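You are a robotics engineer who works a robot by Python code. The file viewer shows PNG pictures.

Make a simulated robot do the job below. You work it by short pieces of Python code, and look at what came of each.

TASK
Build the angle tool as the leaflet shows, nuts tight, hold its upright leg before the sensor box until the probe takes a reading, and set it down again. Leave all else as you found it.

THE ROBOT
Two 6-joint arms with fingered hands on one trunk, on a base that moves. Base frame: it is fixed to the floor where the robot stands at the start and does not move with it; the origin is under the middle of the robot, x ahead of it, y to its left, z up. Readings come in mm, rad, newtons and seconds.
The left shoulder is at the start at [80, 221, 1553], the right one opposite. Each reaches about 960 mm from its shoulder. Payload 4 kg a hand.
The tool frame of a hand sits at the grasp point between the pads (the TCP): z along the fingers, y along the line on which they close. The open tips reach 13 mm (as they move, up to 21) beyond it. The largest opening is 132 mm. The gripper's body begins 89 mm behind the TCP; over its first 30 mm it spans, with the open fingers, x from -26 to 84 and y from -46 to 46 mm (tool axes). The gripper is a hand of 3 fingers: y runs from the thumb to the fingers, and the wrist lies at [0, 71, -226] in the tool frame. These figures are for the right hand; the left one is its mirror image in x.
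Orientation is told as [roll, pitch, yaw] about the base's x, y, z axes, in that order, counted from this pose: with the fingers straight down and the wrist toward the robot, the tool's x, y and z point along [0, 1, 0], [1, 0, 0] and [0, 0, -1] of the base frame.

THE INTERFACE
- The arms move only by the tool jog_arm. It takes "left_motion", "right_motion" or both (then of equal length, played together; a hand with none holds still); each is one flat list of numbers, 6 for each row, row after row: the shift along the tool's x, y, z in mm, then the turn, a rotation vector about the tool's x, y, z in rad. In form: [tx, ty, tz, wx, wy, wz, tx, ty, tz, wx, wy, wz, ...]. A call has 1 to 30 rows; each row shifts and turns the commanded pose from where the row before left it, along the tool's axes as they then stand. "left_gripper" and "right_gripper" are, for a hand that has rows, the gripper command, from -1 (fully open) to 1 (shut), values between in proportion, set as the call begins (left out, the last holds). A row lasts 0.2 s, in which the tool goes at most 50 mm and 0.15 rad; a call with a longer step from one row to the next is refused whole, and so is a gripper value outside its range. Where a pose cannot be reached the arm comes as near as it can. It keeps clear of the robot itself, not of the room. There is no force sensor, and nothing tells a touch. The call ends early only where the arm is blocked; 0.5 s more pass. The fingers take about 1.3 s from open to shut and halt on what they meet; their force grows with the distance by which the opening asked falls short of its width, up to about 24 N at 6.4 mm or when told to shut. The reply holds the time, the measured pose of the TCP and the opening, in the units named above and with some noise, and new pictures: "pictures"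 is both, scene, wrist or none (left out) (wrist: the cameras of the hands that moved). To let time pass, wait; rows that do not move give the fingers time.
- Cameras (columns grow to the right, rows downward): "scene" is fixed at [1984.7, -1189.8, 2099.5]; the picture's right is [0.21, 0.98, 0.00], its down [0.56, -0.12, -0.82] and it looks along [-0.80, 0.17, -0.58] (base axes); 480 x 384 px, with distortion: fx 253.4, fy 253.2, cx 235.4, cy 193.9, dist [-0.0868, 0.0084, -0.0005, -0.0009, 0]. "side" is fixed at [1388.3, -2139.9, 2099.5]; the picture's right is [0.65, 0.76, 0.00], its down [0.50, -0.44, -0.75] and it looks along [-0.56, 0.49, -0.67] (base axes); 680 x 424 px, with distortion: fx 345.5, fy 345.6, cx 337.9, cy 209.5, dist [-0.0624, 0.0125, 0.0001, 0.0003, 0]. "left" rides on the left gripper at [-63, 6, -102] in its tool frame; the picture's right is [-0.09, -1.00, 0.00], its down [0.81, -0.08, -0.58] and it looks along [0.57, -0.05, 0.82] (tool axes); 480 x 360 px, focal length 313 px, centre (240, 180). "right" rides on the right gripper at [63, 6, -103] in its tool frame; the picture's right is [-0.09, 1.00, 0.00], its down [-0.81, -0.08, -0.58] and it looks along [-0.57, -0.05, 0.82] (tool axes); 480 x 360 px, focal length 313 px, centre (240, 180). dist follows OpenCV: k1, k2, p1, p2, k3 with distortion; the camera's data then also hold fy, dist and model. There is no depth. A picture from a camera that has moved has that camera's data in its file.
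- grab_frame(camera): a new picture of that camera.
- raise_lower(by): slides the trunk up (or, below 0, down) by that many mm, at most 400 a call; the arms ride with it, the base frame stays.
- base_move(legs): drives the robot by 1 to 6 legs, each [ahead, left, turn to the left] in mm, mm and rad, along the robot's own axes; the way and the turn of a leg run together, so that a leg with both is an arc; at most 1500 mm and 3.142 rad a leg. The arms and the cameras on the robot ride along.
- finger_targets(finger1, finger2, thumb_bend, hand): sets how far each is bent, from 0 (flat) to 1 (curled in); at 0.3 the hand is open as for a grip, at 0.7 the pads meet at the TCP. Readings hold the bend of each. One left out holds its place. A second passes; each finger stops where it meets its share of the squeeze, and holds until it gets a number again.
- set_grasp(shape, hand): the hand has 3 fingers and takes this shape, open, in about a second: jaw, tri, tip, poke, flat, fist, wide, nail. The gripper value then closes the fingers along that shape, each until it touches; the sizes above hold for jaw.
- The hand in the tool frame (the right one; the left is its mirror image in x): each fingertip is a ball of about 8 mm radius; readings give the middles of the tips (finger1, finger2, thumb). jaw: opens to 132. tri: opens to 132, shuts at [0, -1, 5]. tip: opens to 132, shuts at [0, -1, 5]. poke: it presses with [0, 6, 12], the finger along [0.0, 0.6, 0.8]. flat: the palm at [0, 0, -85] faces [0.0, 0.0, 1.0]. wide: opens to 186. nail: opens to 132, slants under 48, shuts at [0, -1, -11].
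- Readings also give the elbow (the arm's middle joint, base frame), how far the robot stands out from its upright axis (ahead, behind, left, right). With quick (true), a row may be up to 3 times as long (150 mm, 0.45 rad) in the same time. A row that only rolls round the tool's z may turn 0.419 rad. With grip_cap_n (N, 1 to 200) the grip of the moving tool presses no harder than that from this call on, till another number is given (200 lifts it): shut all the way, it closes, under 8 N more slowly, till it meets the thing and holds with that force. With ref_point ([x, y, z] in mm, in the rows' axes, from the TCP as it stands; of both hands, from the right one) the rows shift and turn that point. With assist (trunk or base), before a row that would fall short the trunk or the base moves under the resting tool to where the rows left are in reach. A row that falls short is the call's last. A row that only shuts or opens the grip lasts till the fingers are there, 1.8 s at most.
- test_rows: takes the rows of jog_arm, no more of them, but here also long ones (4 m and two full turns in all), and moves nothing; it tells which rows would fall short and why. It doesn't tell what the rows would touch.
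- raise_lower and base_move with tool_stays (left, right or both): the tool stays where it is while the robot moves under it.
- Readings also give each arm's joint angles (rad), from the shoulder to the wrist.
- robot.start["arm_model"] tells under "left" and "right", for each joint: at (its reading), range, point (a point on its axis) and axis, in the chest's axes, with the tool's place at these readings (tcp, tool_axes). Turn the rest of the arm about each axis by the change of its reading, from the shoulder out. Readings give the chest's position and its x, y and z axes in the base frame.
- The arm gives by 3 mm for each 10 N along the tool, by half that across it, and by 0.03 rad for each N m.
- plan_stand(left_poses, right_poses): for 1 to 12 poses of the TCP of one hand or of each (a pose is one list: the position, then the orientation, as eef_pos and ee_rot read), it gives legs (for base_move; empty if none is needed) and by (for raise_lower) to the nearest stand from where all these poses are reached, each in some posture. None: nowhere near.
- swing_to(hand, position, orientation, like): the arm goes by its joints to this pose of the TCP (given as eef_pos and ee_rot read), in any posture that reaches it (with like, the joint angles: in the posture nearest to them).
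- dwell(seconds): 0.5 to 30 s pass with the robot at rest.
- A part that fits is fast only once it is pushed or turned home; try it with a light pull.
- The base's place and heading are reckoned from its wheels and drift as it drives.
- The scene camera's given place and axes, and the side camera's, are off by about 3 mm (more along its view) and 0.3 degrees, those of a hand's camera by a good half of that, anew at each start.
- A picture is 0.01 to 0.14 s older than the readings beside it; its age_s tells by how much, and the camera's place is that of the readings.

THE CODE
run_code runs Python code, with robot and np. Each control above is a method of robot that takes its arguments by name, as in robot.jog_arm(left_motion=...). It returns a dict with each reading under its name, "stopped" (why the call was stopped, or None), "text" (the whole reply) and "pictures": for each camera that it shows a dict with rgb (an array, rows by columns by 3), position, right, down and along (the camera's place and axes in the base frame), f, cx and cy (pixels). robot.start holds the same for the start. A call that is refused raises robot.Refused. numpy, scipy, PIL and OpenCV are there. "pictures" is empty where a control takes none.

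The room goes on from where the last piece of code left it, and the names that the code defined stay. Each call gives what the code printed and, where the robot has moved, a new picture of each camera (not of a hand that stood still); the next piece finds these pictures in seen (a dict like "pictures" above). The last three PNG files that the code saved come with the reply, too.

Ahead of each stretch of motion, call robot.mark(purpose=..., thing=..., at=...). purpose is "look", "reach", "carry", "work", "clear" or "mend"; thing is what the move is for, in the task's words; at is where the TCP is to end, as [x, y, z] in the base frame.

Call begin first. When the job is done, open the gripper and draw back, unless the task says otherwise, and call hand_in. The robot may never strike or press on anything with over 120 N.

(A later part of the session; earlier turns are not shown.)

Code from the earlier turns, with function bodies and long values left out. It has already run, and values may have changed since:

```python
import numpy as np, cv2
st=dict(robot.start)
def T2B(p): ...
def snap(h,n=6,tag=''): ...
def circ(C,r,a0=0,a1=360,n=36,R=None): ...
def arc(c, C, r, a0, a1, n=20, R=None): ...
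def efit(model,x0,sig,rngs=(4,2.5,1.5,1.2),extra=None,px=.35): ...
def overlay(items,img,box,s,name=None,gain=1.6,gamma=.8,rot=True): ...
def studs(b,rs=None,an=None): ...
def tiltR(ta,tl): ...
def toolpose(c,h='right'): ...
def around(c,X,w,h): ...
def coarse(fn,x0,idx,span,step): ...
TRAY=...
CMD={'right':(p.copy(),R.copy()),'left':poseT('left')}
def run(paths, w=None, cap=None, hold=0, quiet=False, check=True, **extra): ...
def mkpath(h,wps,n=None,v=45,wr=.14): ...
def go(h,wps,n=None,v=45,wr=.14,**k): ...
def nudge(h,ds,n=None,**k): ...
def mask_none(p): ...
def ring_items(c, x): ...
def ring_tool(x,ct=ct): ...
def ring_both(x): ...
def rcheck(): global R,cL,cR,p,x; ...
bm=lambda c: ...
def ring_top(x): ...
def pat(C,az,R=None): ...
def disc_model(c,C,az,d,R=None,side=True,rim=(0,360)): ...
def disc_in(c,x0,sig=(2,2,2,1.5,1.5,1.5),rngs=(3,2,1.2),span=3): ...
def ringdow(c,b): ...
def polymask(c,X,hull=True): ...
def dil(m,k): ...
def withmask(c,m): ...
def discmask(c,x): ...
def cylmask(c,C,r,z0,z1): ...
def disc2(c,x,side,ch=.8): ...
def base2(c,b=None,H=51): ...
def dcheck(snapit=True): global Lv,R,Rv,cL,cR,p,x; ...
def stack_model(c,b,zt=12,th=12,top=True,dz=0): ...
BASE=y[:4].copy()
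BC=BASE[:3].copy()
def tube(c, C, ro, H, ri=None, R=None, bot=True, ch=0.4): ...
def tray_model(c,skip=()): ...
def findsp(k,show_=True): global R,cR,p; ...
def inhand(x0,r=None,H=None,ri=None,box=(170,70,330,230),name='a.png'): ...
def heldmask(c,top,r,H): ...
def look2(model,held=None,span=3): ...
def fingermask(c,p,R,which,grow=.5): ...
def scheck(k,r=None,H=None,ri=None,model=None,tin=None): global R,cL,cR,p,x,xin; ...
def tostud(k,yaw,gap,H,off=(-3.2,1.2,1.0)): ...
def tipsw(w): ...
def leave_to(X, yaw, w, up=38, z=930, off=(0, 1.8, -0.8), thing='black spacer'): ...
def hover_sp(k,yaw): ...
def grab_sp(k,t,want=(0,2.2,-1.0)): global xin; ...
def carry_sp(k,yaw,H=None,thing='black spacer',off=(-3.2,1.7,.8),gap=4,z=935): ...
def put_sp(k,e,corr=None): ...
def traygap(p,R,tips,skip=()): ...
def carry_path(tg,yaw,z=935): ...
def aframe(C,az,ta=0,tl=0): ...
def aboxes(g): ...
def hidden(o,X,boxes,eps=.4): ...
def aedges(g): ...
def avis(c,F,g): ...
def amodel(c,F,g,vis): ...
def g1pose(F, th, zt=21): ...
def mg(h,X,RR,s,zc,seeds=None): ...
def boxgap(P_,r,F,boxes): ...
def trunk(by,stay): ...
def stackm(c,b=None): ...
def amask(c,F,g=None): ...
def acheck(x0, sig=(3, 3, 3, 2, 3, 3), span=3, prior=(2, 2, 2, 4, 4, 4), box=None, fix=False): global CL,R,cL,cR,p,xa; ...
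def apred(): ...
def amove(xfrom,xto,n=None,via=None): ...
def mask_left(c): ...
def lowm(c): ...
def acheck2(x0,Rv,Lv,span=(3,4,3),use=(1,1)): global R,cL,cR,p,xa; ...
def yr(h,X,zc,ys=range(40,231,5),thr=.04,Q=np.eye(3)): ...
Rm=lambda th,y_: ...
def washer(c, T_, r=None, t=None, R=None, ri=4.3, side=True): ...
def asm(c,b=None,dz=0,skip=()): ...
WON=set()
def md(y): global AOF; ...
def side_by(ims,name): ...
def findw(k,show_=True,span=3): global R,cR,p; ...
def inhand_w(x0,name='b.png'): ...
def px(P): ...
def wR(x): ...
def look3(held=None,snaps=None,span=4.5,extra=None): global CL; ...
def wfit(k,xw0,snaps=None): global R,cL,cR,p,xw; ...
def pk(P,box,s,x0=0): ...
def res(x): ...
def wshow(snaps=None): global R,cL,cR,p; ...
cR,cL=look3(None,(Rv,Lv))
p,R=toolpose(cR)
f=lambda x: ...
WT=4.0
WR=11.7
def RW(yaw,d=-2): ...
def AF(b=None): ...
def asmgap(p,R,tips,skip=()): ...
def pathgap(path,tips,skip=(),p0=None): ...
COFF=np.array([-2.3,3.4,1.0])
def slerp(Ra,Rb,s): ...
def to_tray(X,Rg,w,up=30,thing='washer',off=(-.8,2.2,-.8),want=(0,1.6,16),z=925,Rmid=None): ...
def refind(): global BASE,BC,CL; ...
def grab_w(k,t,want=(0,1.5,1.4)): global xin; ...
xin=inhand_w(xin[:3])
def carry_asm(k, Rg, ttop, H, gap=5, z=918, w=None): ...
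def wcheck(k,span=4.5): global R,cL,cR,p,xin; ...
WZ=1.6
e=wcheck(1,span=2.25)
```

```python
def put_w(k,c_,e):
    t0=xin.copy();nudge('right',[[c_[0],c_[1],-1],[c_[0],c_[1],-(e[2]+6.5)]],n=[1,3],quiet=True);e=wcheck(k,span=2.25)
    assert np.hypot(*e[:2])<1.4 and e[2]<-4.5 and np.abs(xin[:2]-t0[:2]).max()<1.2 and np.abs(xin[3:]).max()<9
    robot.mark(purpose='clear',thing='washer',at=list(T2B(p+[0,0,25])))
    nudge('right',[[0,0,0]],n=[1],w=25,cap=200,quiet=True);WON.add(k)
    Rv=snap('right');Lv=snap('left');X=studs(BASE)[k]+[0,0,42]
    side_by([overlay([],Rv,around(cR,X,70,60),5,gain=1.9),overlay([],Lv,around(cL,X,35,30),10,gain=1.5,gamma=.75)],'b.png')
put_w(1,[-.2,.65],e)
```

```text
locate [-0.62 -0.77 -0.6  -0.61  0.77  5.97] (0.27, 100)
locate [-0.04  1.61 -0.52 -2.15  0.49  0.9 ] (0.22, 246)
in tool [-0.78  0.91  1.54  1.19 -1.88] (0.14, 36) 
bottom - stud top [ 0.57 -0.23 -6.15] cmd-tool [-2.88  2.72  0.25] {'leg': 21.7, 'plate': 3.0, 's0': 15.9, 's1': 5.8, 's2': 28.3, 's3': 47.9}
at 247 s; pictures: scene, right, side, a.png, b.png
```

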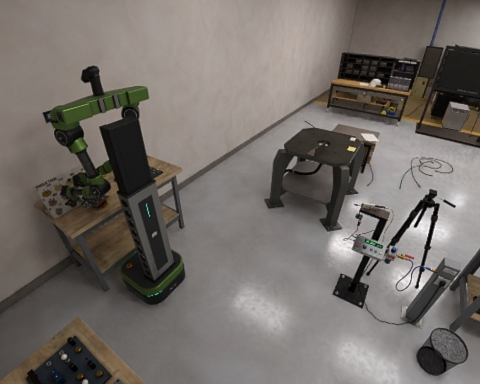

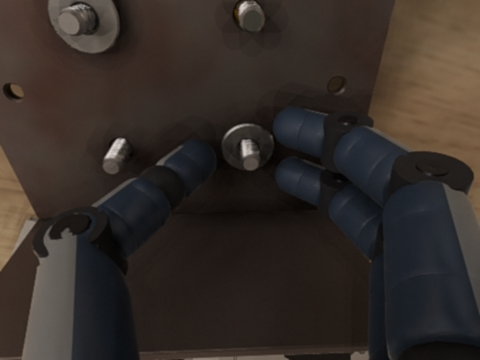

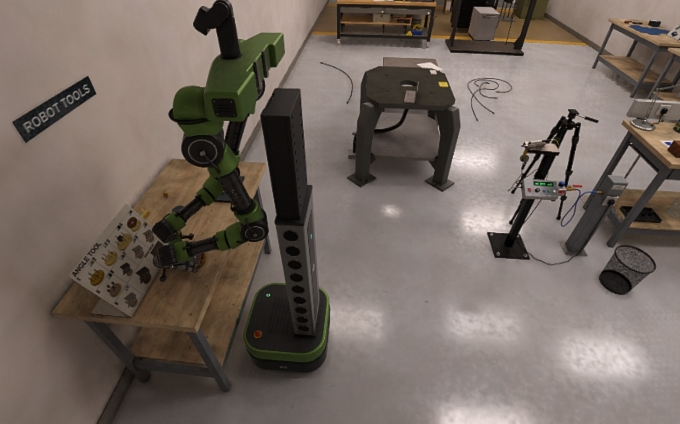

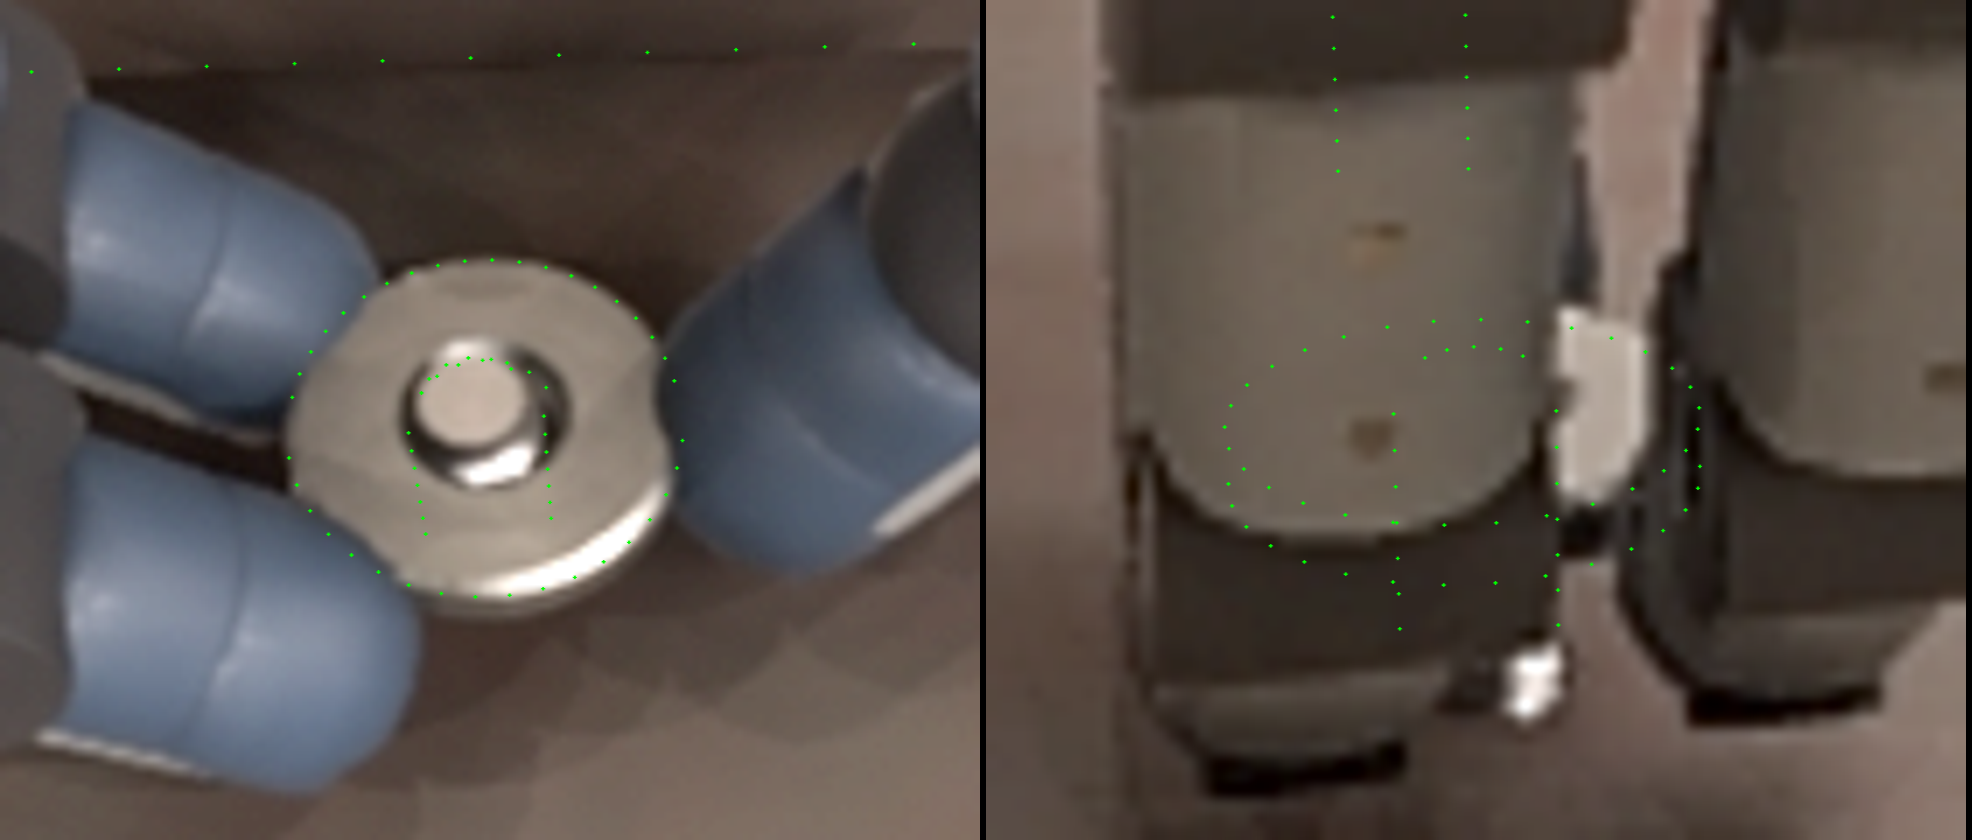

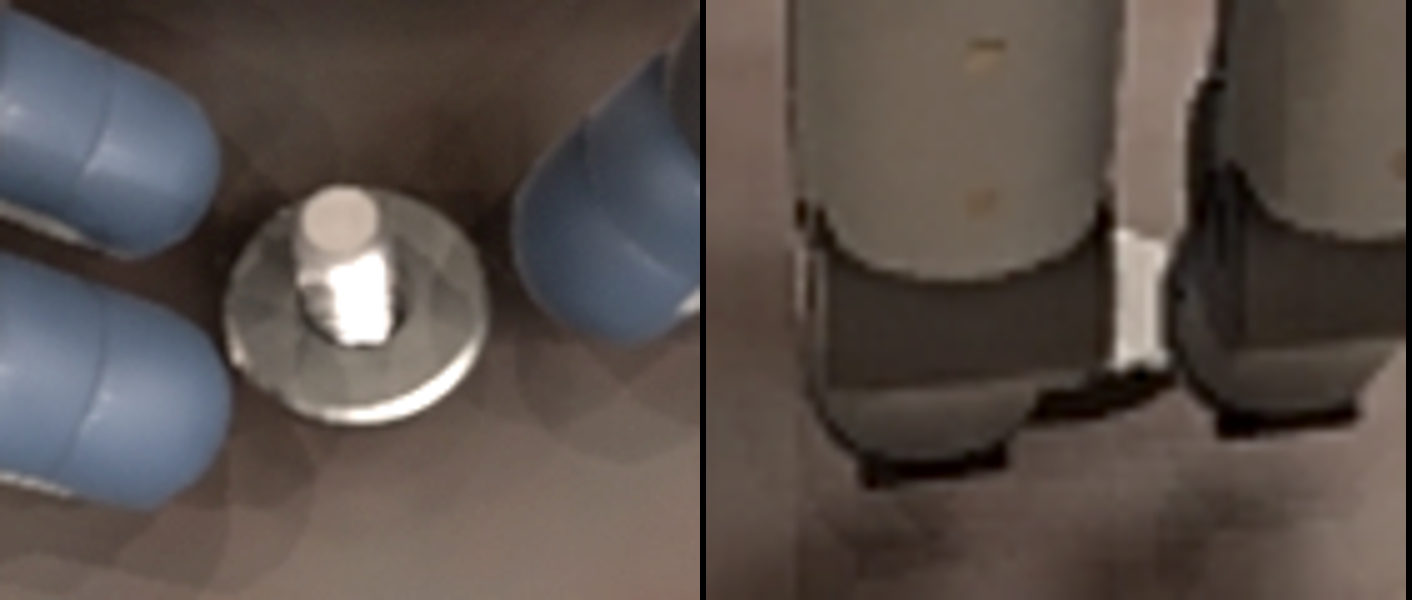

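```python
COFF=np.array([-2.2,2.6,.5])
to_tray(TRAY['w3'][0],RW(108),29,up=27,off=(-2,3.2,-2),z=916);refind();t=findw('w3',False,span=4.5);grab_w('w3',t)
```

```text
up (9.5, 's1', array([149., 281., 894.]))
way (13.9, 's0', array([151., 248., 915.]))
right T [ 205.29 -335.74  864.1 ] rpy [ -0.17  -1.83 108.14] w 27.7 q [ 0.55  0.2   1.12 -0.56 -0.86 -2.17] tips [[11.8, 22.5, 4.7], [-12.4, 22.3, 5.9], [-0.2, -23.0, 3.7]] zc 1575.4 t 252.1
base moved [-0.14 -0.04  0.   -0.01] (0.22, 323)
locate [-1.32 -0.56  1.14  1.84 -3.64  2.73] (0.31, 82)
w3 [ 204.74 -336.89] (0.23, 31) top in tool [-0.7  -0.61 15.89] cmd-tool [-0.96  1.35 -1.97]
locate [-1.63 -1.18  0.9   6.99  0.84  2.97] (0.33, 81)
w3 [ 204.7  -336.72] (0.27, 29) top in tool [0.07 2.86 2.67] cmd-tool [-1.42  2.5  -3.59]
locate [-1.93 -1.29  0.64  7.07  1.38  2.84] (0.32, 80)
w3 [ 204.79 -336.79] (0.31, 30) top in tool [-0.01  2.44  2.2 ] cmd-tool [-1.79  3.49 -4.36]
right T [ 207.43 -336.84  849.8 ] rpy [ -0.17  -1.43 108.14] w 15.9 q [ 0.55  0.22  1.04 -0.59 -0.81 -2.12] tips [[11.9, 15.0, 5.4], [-11.9, 14.1, 4.8], [-0.3, -17.1, 4.6]] zc 1576.0 t 255.3
top in tool [0.42 0.72 2.2 ] tilt [-2.69  0.92] (0.12, 33)
[[ 12.    14.93   4.55]
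 [-12.    13.45   4.95]
 [  0.   -17.11   4.22]]
at 255 s; pictures: scene, right, side, b.png
```

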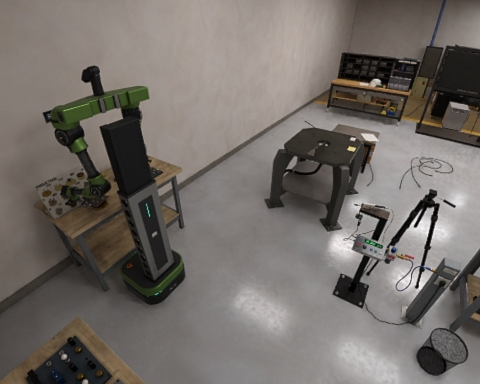

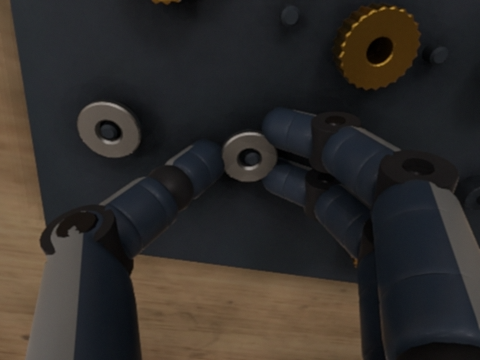

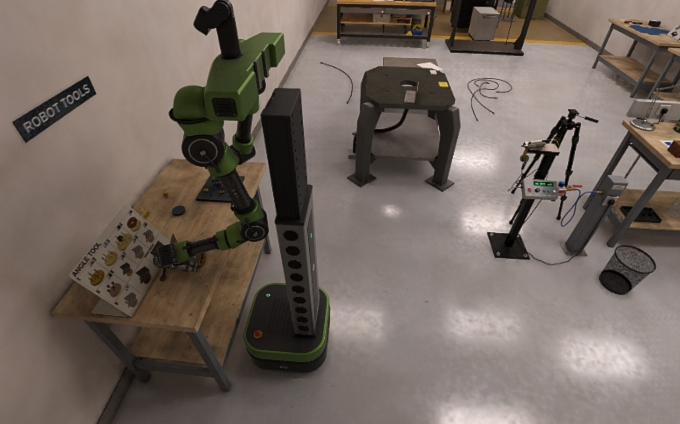

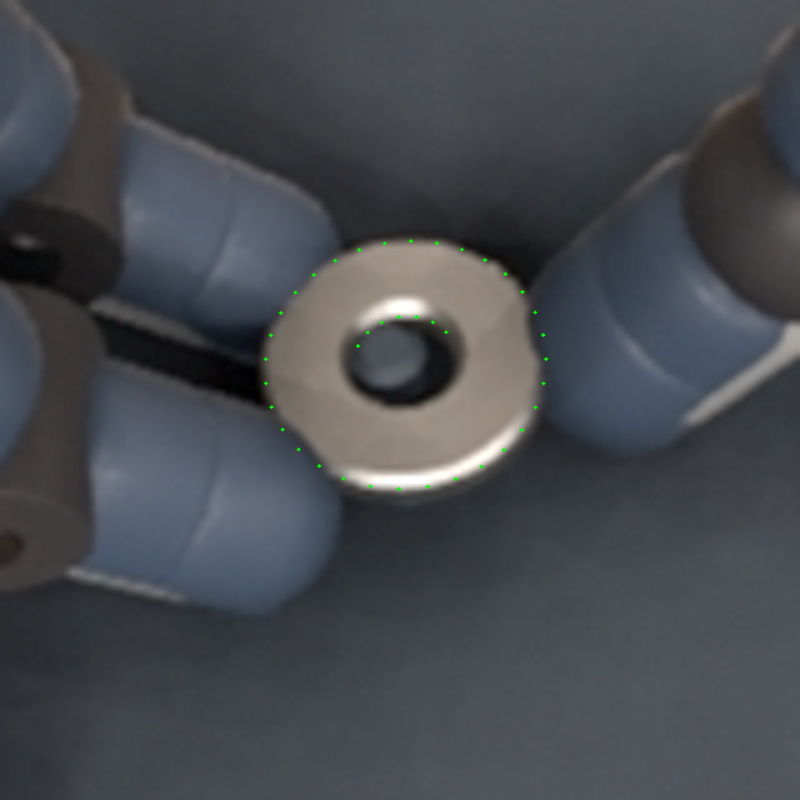

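```python
robot.mark(purpose='carry',thing='washer',at=list(T2B(studs(BASE)[0]+[0,0,52])))
d=R@[0,.6,0];nudge('right',[d+[0,0,4],d+[0,0,10],d+[0,0,25]],n=[1,1,1],quiet=True);xin=inhand_w(xin[:3])
assert np.abs(xin[3:]).max()<6 and st['right_grip_width']>14.8
WZ=1.5;carry_asm(0,RW(110),xin[:3],WT,gap=4);e=wcheck(0)
```

```text
top in tool [0.5  0.27 2.39] tilt [-1.44 -0.52] (0.12, 32)
way (13.3, 'plate', array([164., 228., 899.]))
right T [168.39 229.48 898.1 ] rpy [  0.11  -1.72 110.09] w 16.8 q [-0.8   0.28  1.1  -0.6  -1.69 -1.1 ] tips [[11.9, 15.0, 5.4], [-12.2, 13.1, 5.1], [-0.5, -16.5, 3.3]] zc 1576.0 t 260.8
locate [-1.41 -2.72 -0.59 -5.98 -0.49  6.73] (0.16, 74)
locate [-0.11  1.37 -0.51 -1.55  0.42  0.58] (0.22, 279)
in tool [ 0.24  0.51  1.79 -0.4   0.21] (0.1, 36) 
bottom - stud top [2.02 1.53 3.73] cmd-tool [-4.01  1.35  1.37] {'leg': 19.5, 'plate': 13.4, 's0': 5.7, 's1': 23.6, 's2': 39.9, 's3': 32.2}
at 261 s; pictures: scene, right, side, b.png, a.png
```

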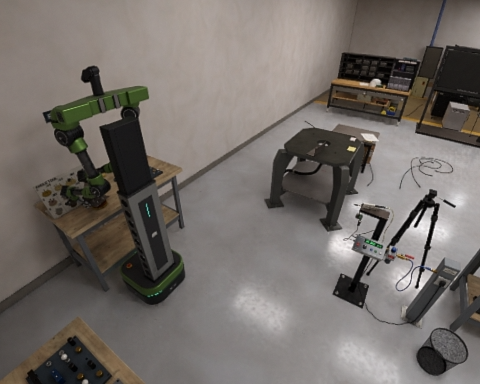

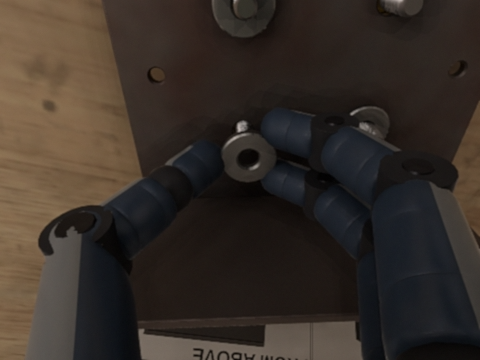

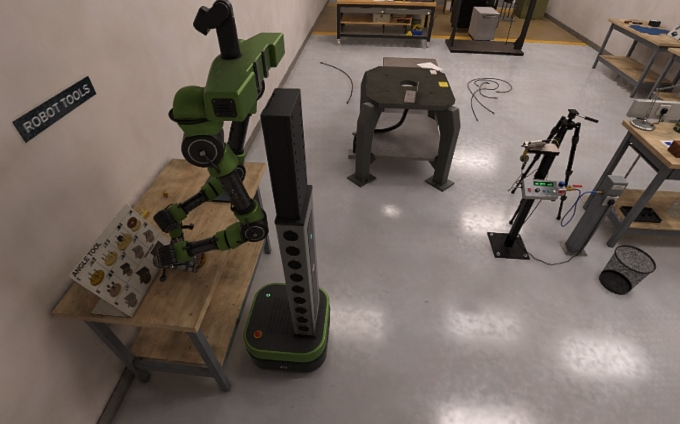

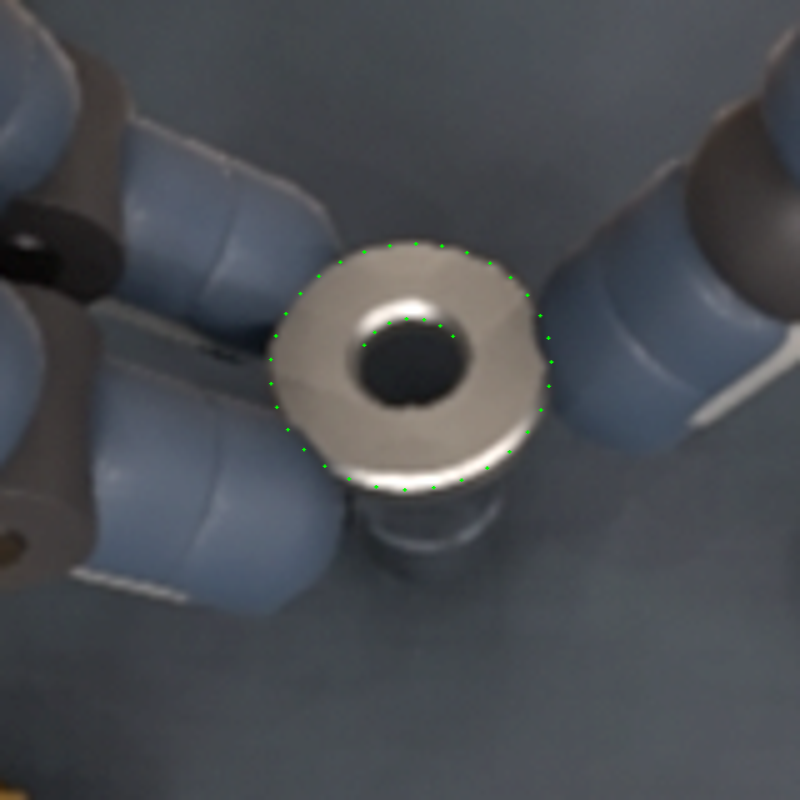

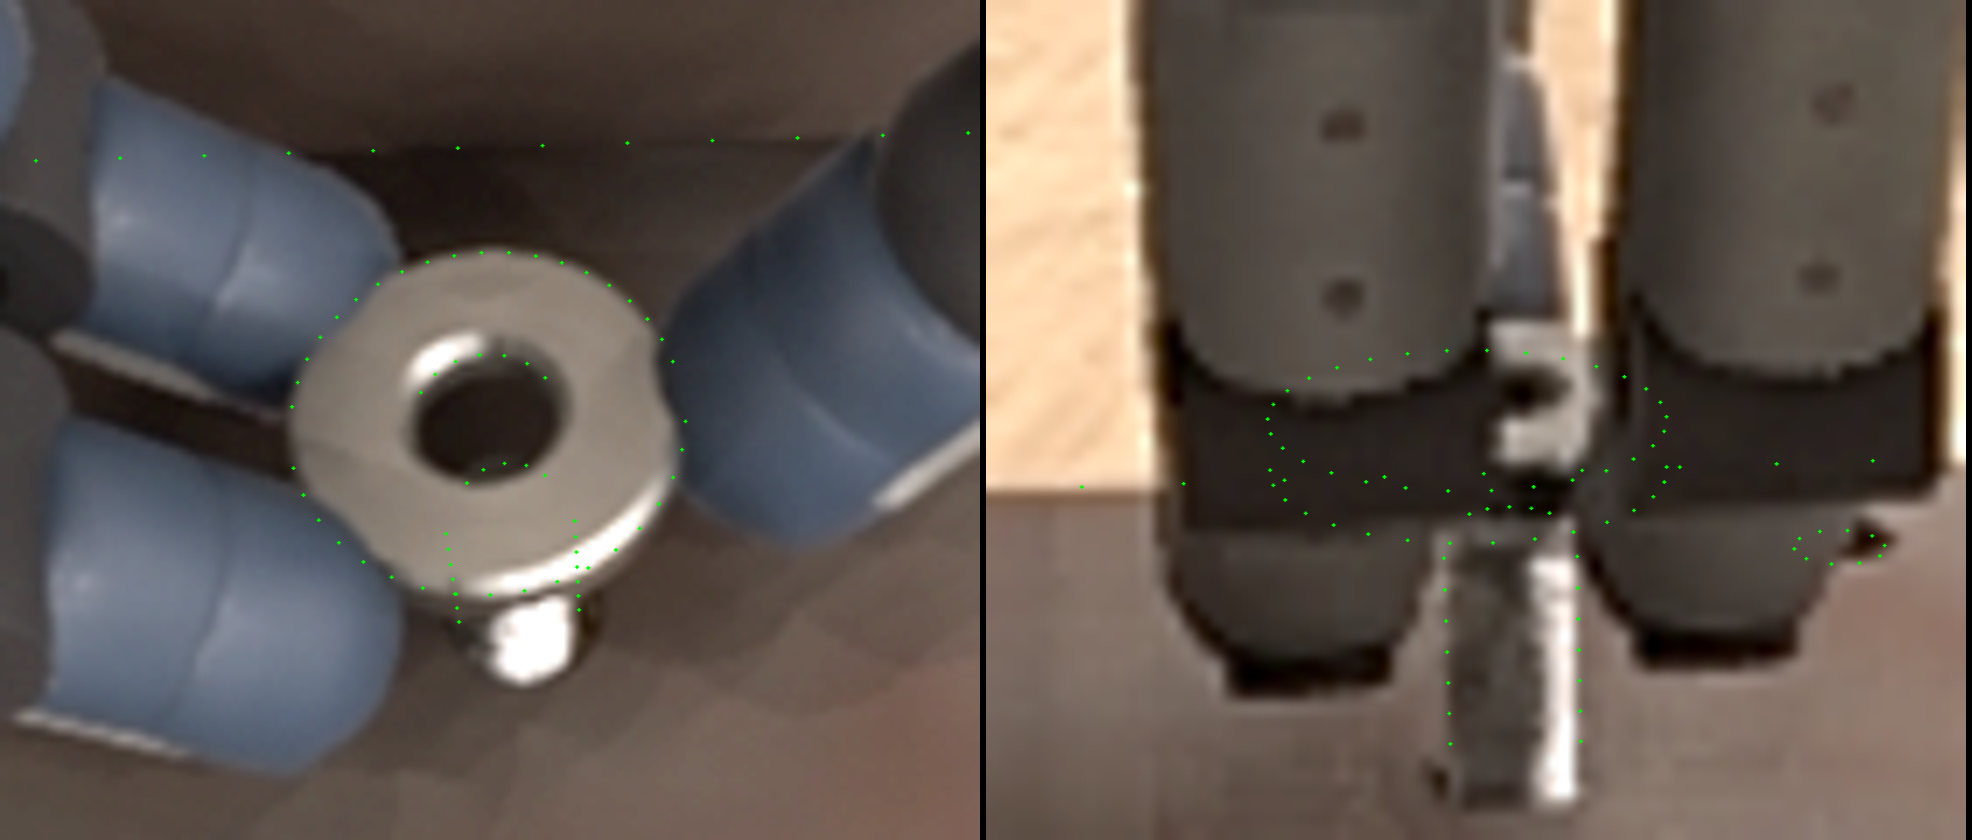

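```python
nudge('right',[[-1.0,-1.2,-3.2]],n=[2],quiet=True);e=wcheck(0,span=2.25)
```

```text
locate [-1.38 -1.89 -0.89 -7.47 -1.03  6.99] (0.15, 84)
locate [-0.21  1.24 -0.43 -1.6   0.7   0.33] (0.23, 276)
in tool [ 0.25  0.53  1.79 -0.47  0.05] (0.09, 35) 
bottom - stud top [-0.22 -0.92  0.89] cmd-tool [-2.77  2.63  1.01] {'leg': 22.3, 'plate': 10.5, 's0': 5.0, 's1': 22.3, 's2': 37.6, 's3': 28.8}
at 262 s; pictures: scene, right, side, a.png
```

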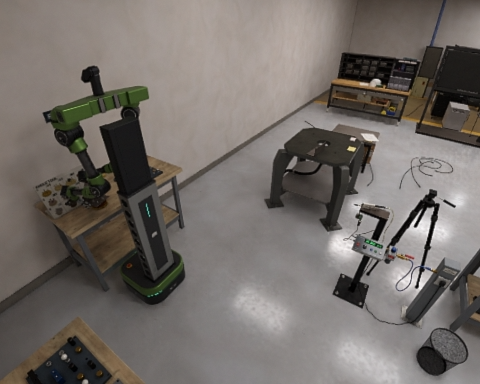

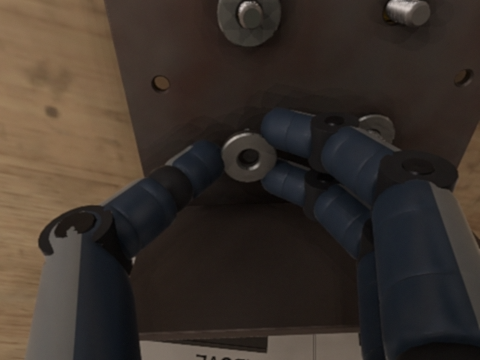

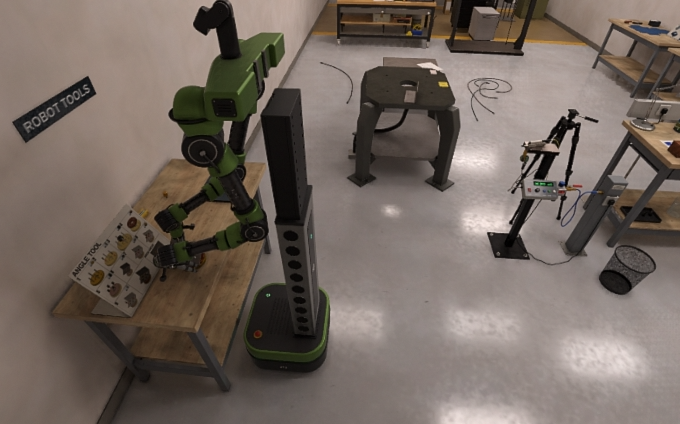

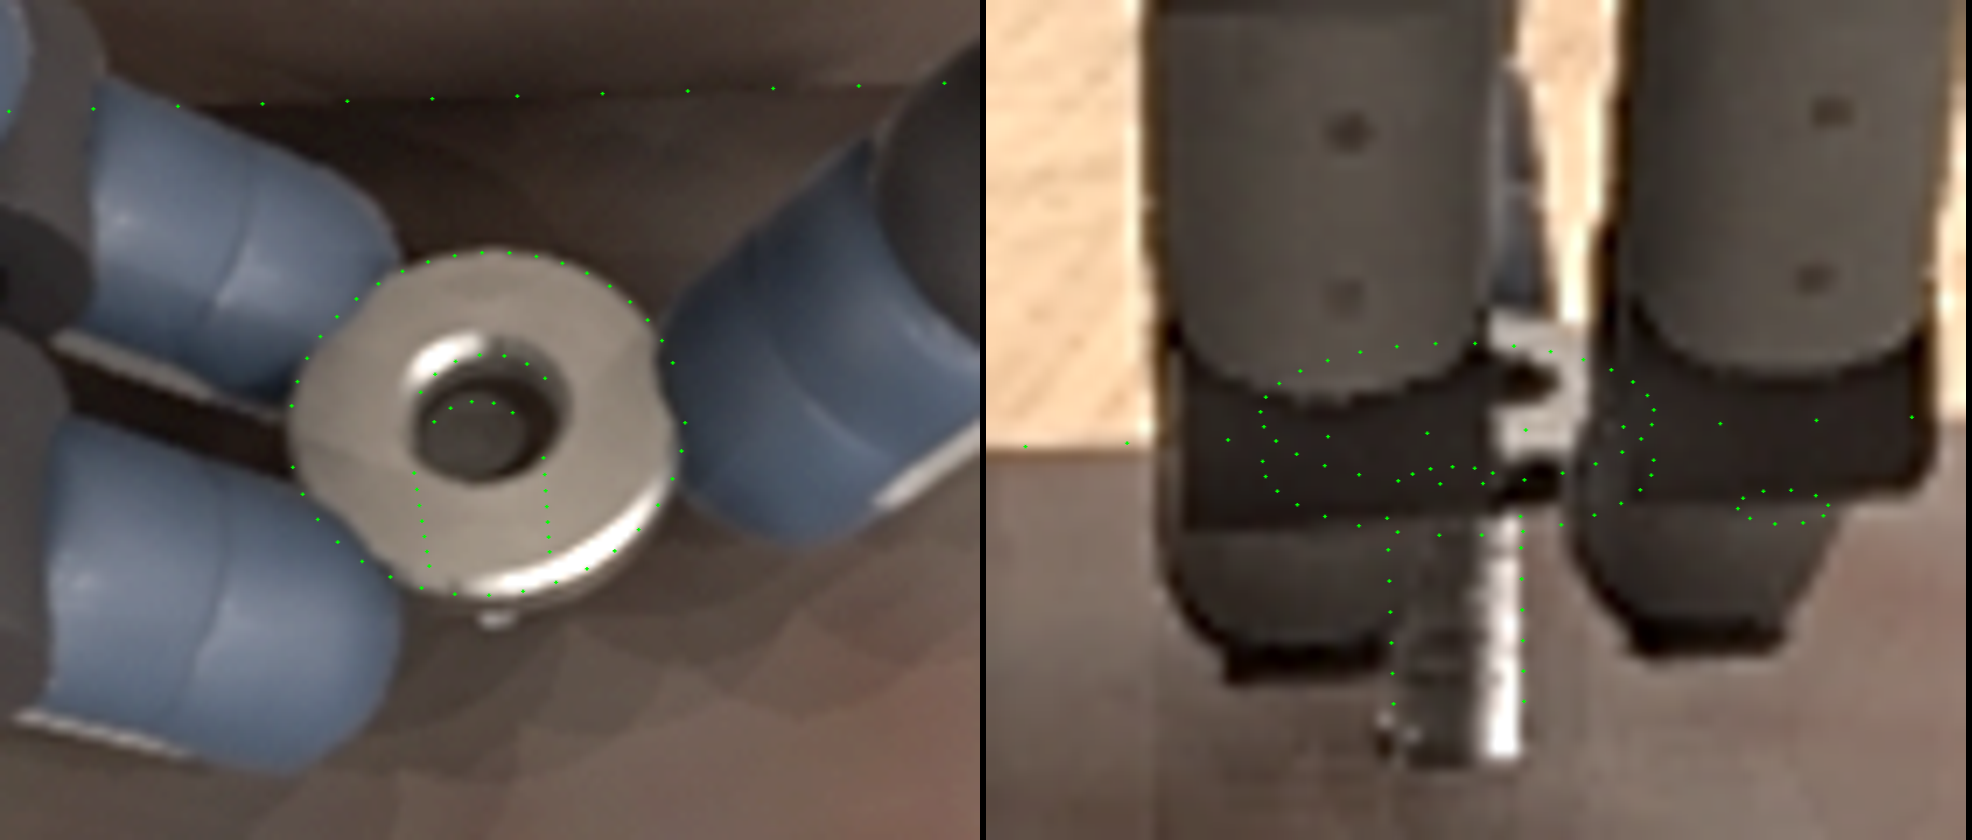

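```python
put_w(0,[.85,.75],e+[0,0,.6])
```

```text
locate [ -0.78  -1.7   -0.82 -10.32  -1.83   5.9 ] (0.14, 69)
locate [-0.09  1.32 -0.48 -1.63  0.61  0.53] (0.23, 280)
in tool [ 0.24  0.63  1.57 -1.01 -0.15] (0.09, 33) 
bottom - stud top [ 0.96  0.25 -5.66] cmd-tool [-3.09  2.32 -0.2 ] {'leg': 20.8, 'plate': 3.7, 's0': 5.2, 's1': 18.6, 's2': 36.0, 's3': 30.3}
at 264 s; pictures: scene, right, side, a.png, b.png
```

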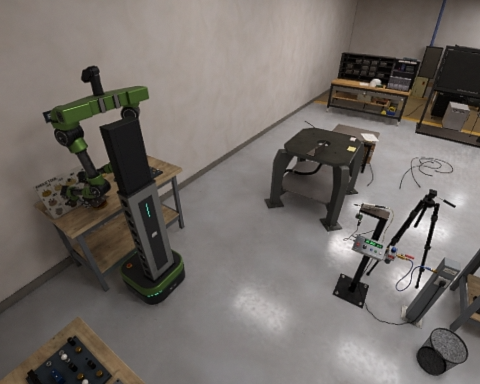

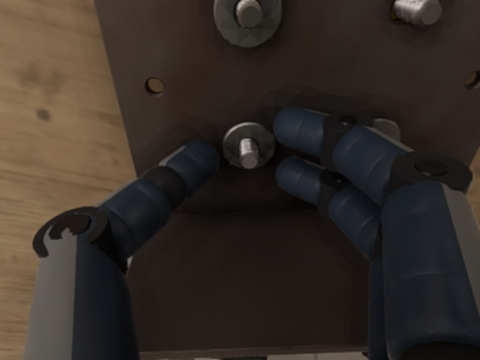

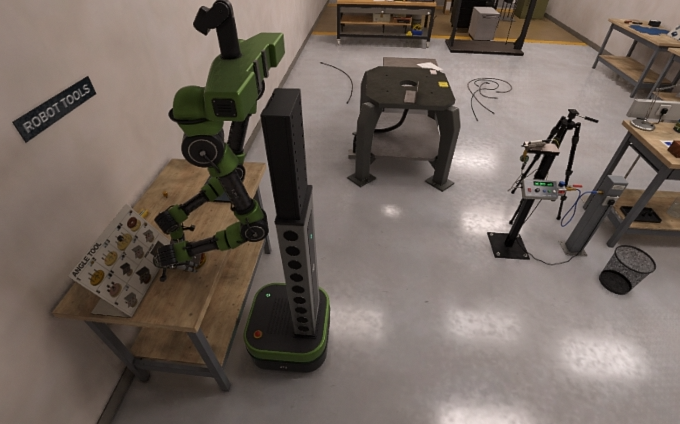

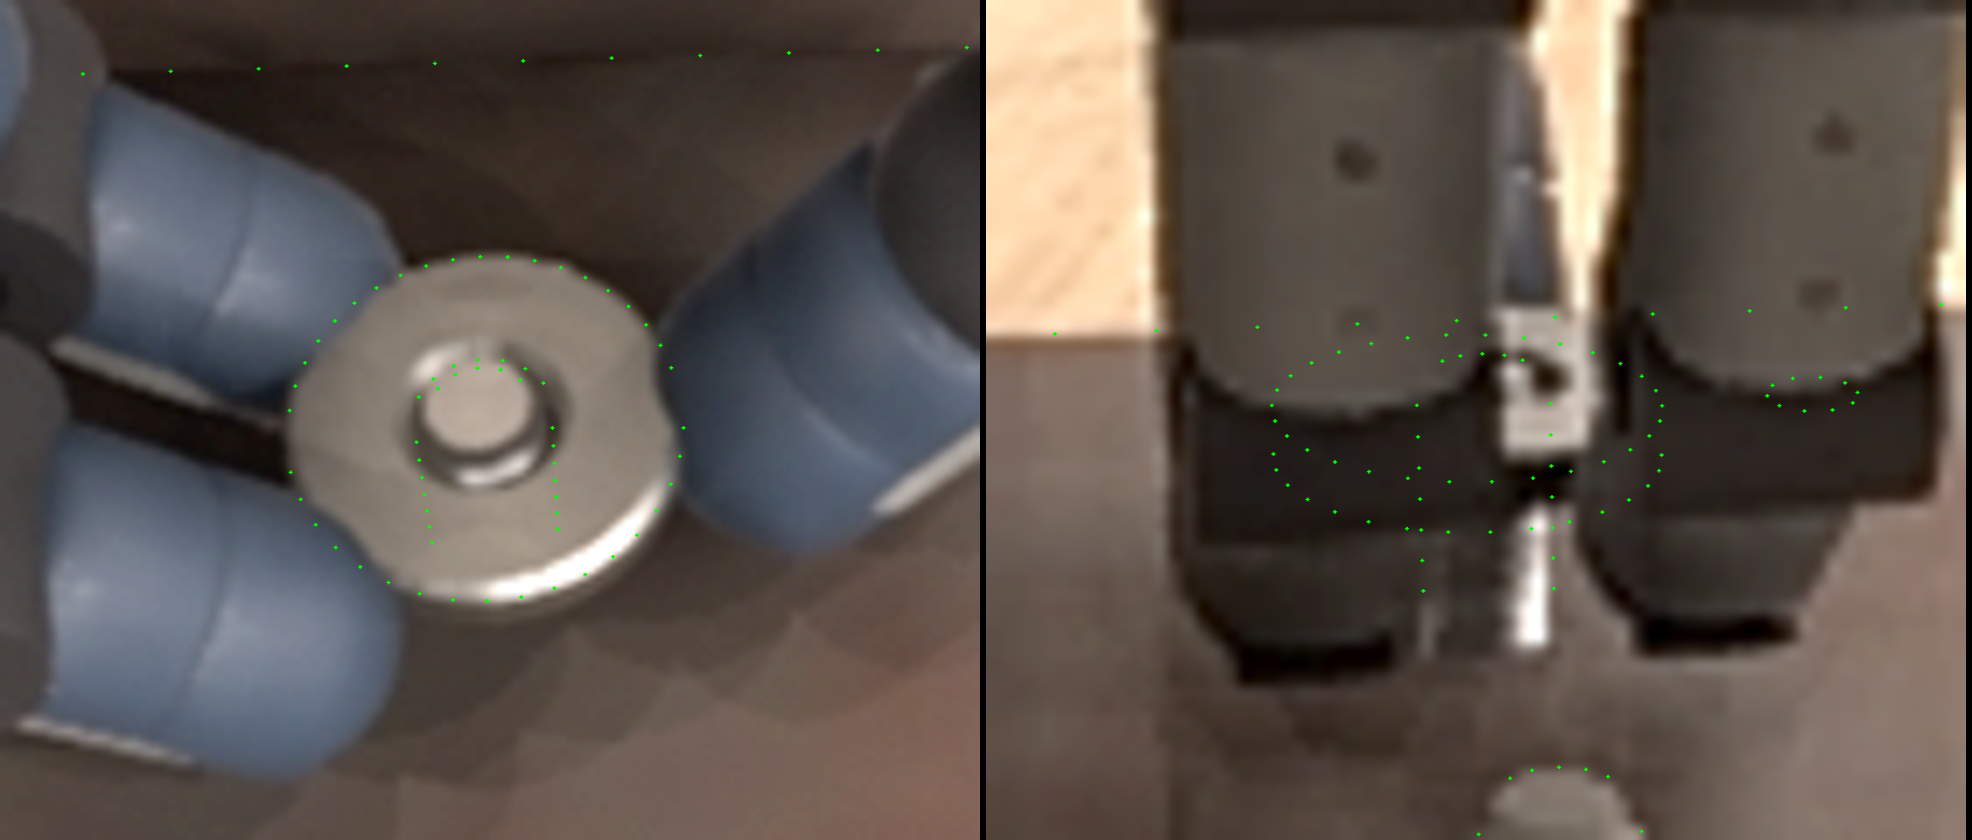

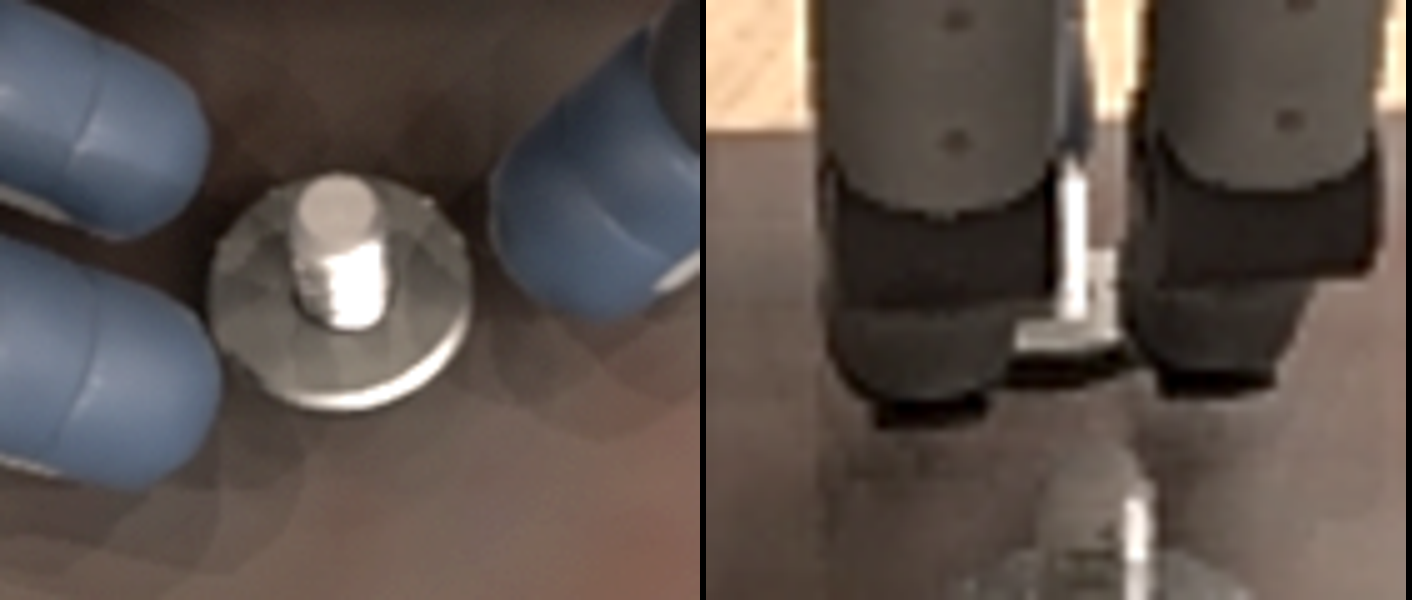

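```python
to_tray(TRAY['w4'][0],RW(108),29,up=27,off=(-1.5,2.6,-2.3),z=916);refind();t=findw('w4',True,span=4.5);grab_w('w4',t,want=(0,1.0,1.7))
```

```text
up (8.7, 's0', array([164., 228., 894.]))
way (14.3, 's0', array([165., 206., 915.]))
right T [ 206.12 -393.58  861.8 ] rpy [  0.    -2.01 107.68] w 27.9 q [ 0.66  0.31  0.95 -0.53 -0.76 -2.24] tips [[11.9, 21.9, 5.0], [-11.8, 21.7, 5.9], [-0.3, -23.9, 4.0]] zc 1576.4 t 268.6
base moved [ 0.03  0.16  0.   -0.01] (0.21, 319)
locate [-2.12 -2.13  0.96  2.47  0.72  2.81] (0.36, 44)
w4 [ 204.35 -393.47] (0.36, 31) top in tool [-0.79  2.67 14.29] cmd-tool [-1.19  3.78 -0.54]
locate [-1.14 -2.64  0.25  3.14  1.95  1.62] (0.28, 42)
w4 [ 204.42 -393.52] (0.32, 32) top in tool [-0.12 -0.    2.67] cmd-tool [-0.86  2.95 -1.95]
locate [-1.02 -2.45  0.14  3.42  1.27  2.92] (0.32, 43)
w4 [ 204.37 -393.45] (0.21, 31) top in tool [-0.05 -0.15  2.5 ] cmd-tool [-0.42  1.82 -2.79]
right T [ 204.82 -392.32  849.6 ] rpy [ -0.11  -1.66 107.68] w 15.1 q [ 0.66  0.32  0.9  -0.56 -0.72 -2.2 ] tips [[12.7, 13.6, 5.2], [-11.7, 14.2, 6.2], [-0.2, -17.4, 4.4]] zc 1576.1 t 271.0
top in tool [-0.62  0.77  2.6 ] tilt [-2.23  0.82] (0.13, 32)
[[ 12.    14.27   4.24]
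 [-12.    14.03   5.68]
 [  0.   -16.7    4.47]]
at 271 s; pictures: scene, right, side, a.png, b.png
```

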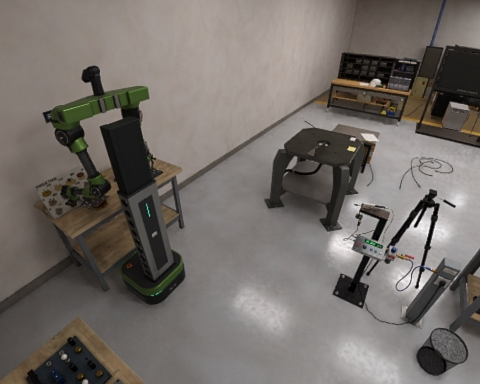

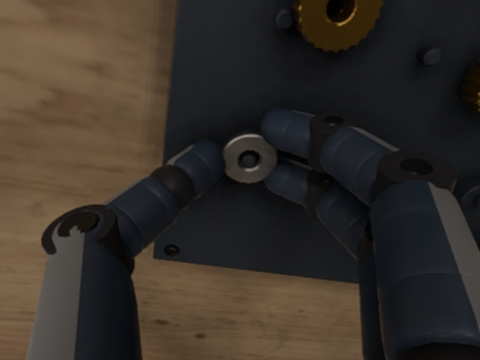

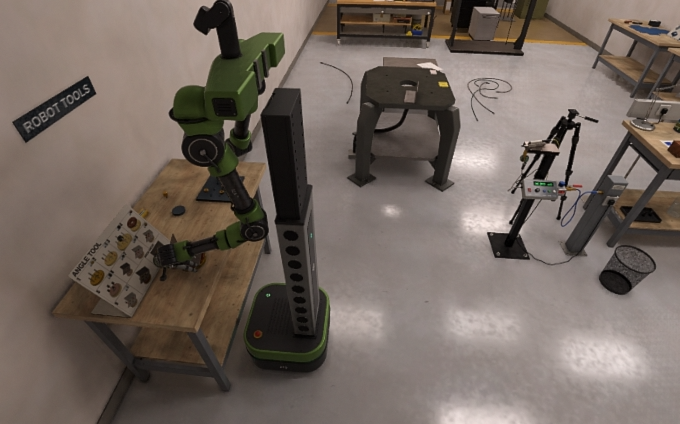

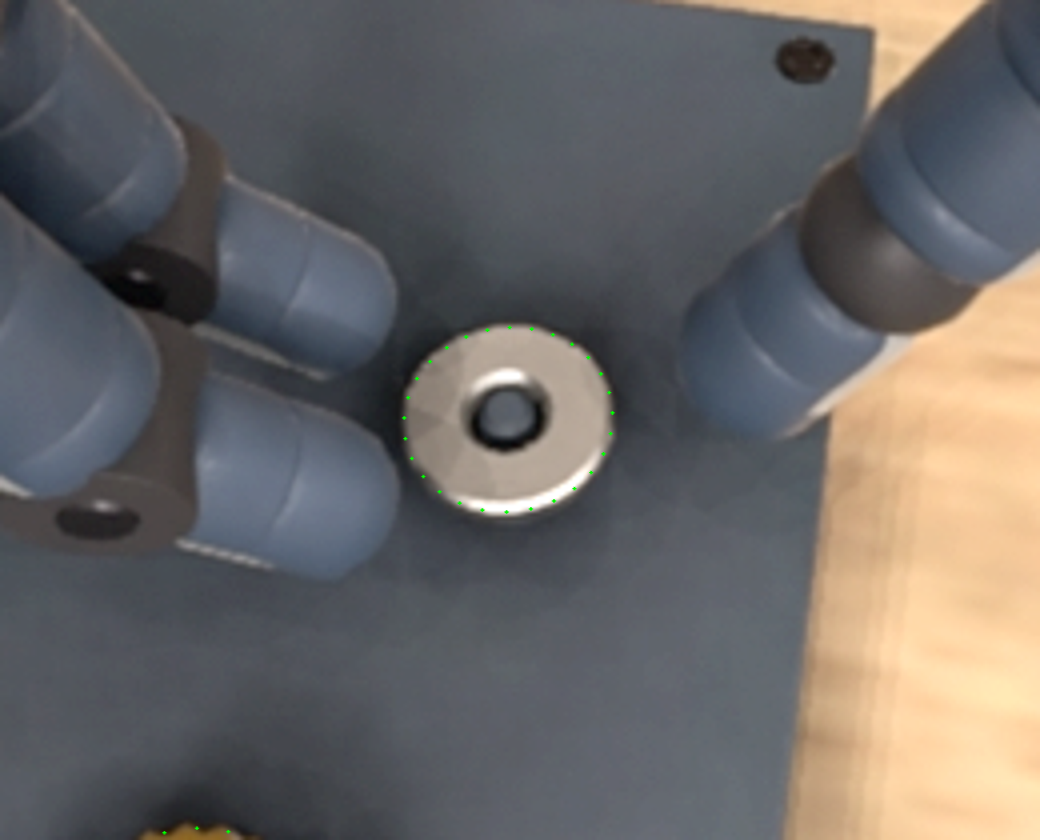

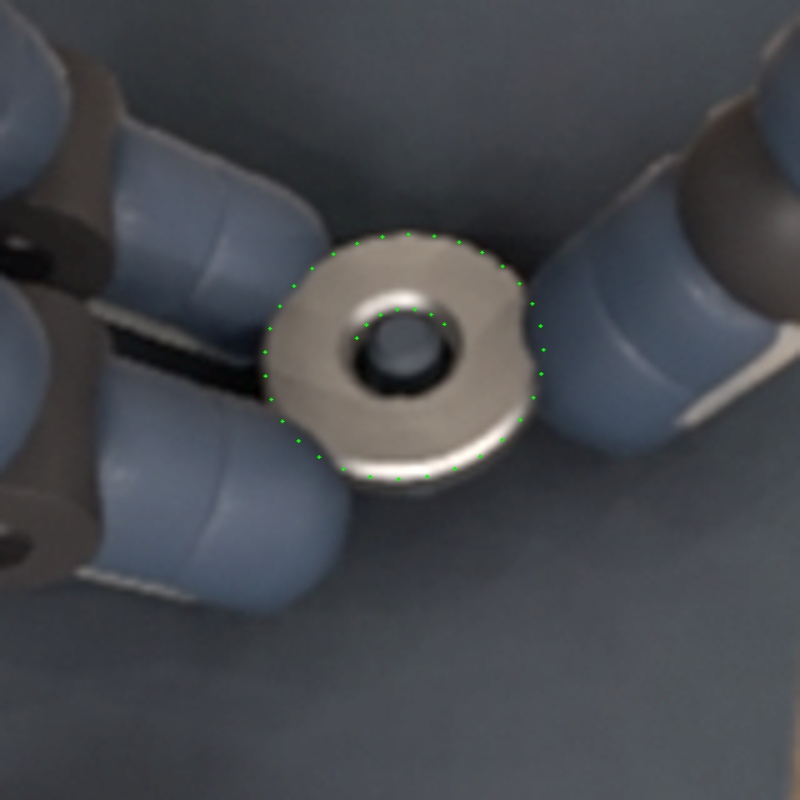

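```python
import inspect
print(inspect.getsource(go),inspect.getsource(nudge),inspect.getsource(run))
robot.mark(purpose='carry',thing='washer',at=list(T2B(studs(BASE)[2]+[0,0,45])))
nudge('right',[[0,0,4],[0,0,10],[0,0,25]],n=[1,1,1]); xin=inhand_w(xin[:3])
print(WZ)
```

```text
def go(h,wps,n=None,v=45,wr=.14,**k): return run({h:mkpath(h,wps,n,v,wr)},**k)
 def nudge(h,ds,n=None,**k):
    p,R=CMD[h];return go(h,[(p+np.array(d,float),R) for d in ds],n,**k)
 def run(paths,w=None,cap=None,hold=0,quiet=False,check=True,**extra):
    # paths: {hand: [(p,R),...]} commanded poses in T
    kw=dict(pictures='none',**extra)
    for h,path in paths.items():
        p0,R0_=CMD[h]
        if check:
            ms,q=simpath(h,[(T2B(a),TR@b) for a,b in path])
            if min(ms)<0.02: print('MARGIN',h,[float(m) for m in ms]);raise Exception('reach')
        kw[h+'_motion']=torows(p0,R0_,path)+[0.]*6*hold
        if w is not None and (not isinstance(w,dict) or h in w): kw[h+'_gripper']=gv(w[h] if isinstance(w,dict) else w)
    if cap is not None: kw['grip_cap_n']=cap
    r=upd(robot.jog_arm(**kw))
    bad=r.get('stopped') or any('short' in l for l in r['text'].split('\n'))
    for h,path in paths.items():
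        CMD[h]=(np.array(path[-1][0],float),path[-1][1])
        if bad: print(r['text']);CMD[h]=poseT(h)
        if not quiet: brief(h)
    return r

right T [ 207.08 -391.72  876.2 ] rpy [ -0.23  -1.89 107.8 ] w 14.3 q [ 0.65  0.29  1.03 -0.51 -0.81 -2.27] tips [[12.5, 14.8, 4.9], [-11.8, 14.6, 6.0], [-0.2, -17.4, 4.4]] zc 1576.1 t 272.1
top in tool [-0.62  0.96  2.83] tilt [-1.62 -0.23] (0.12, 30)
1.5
at 272 s; pictures: scene, right, side, b.png
```

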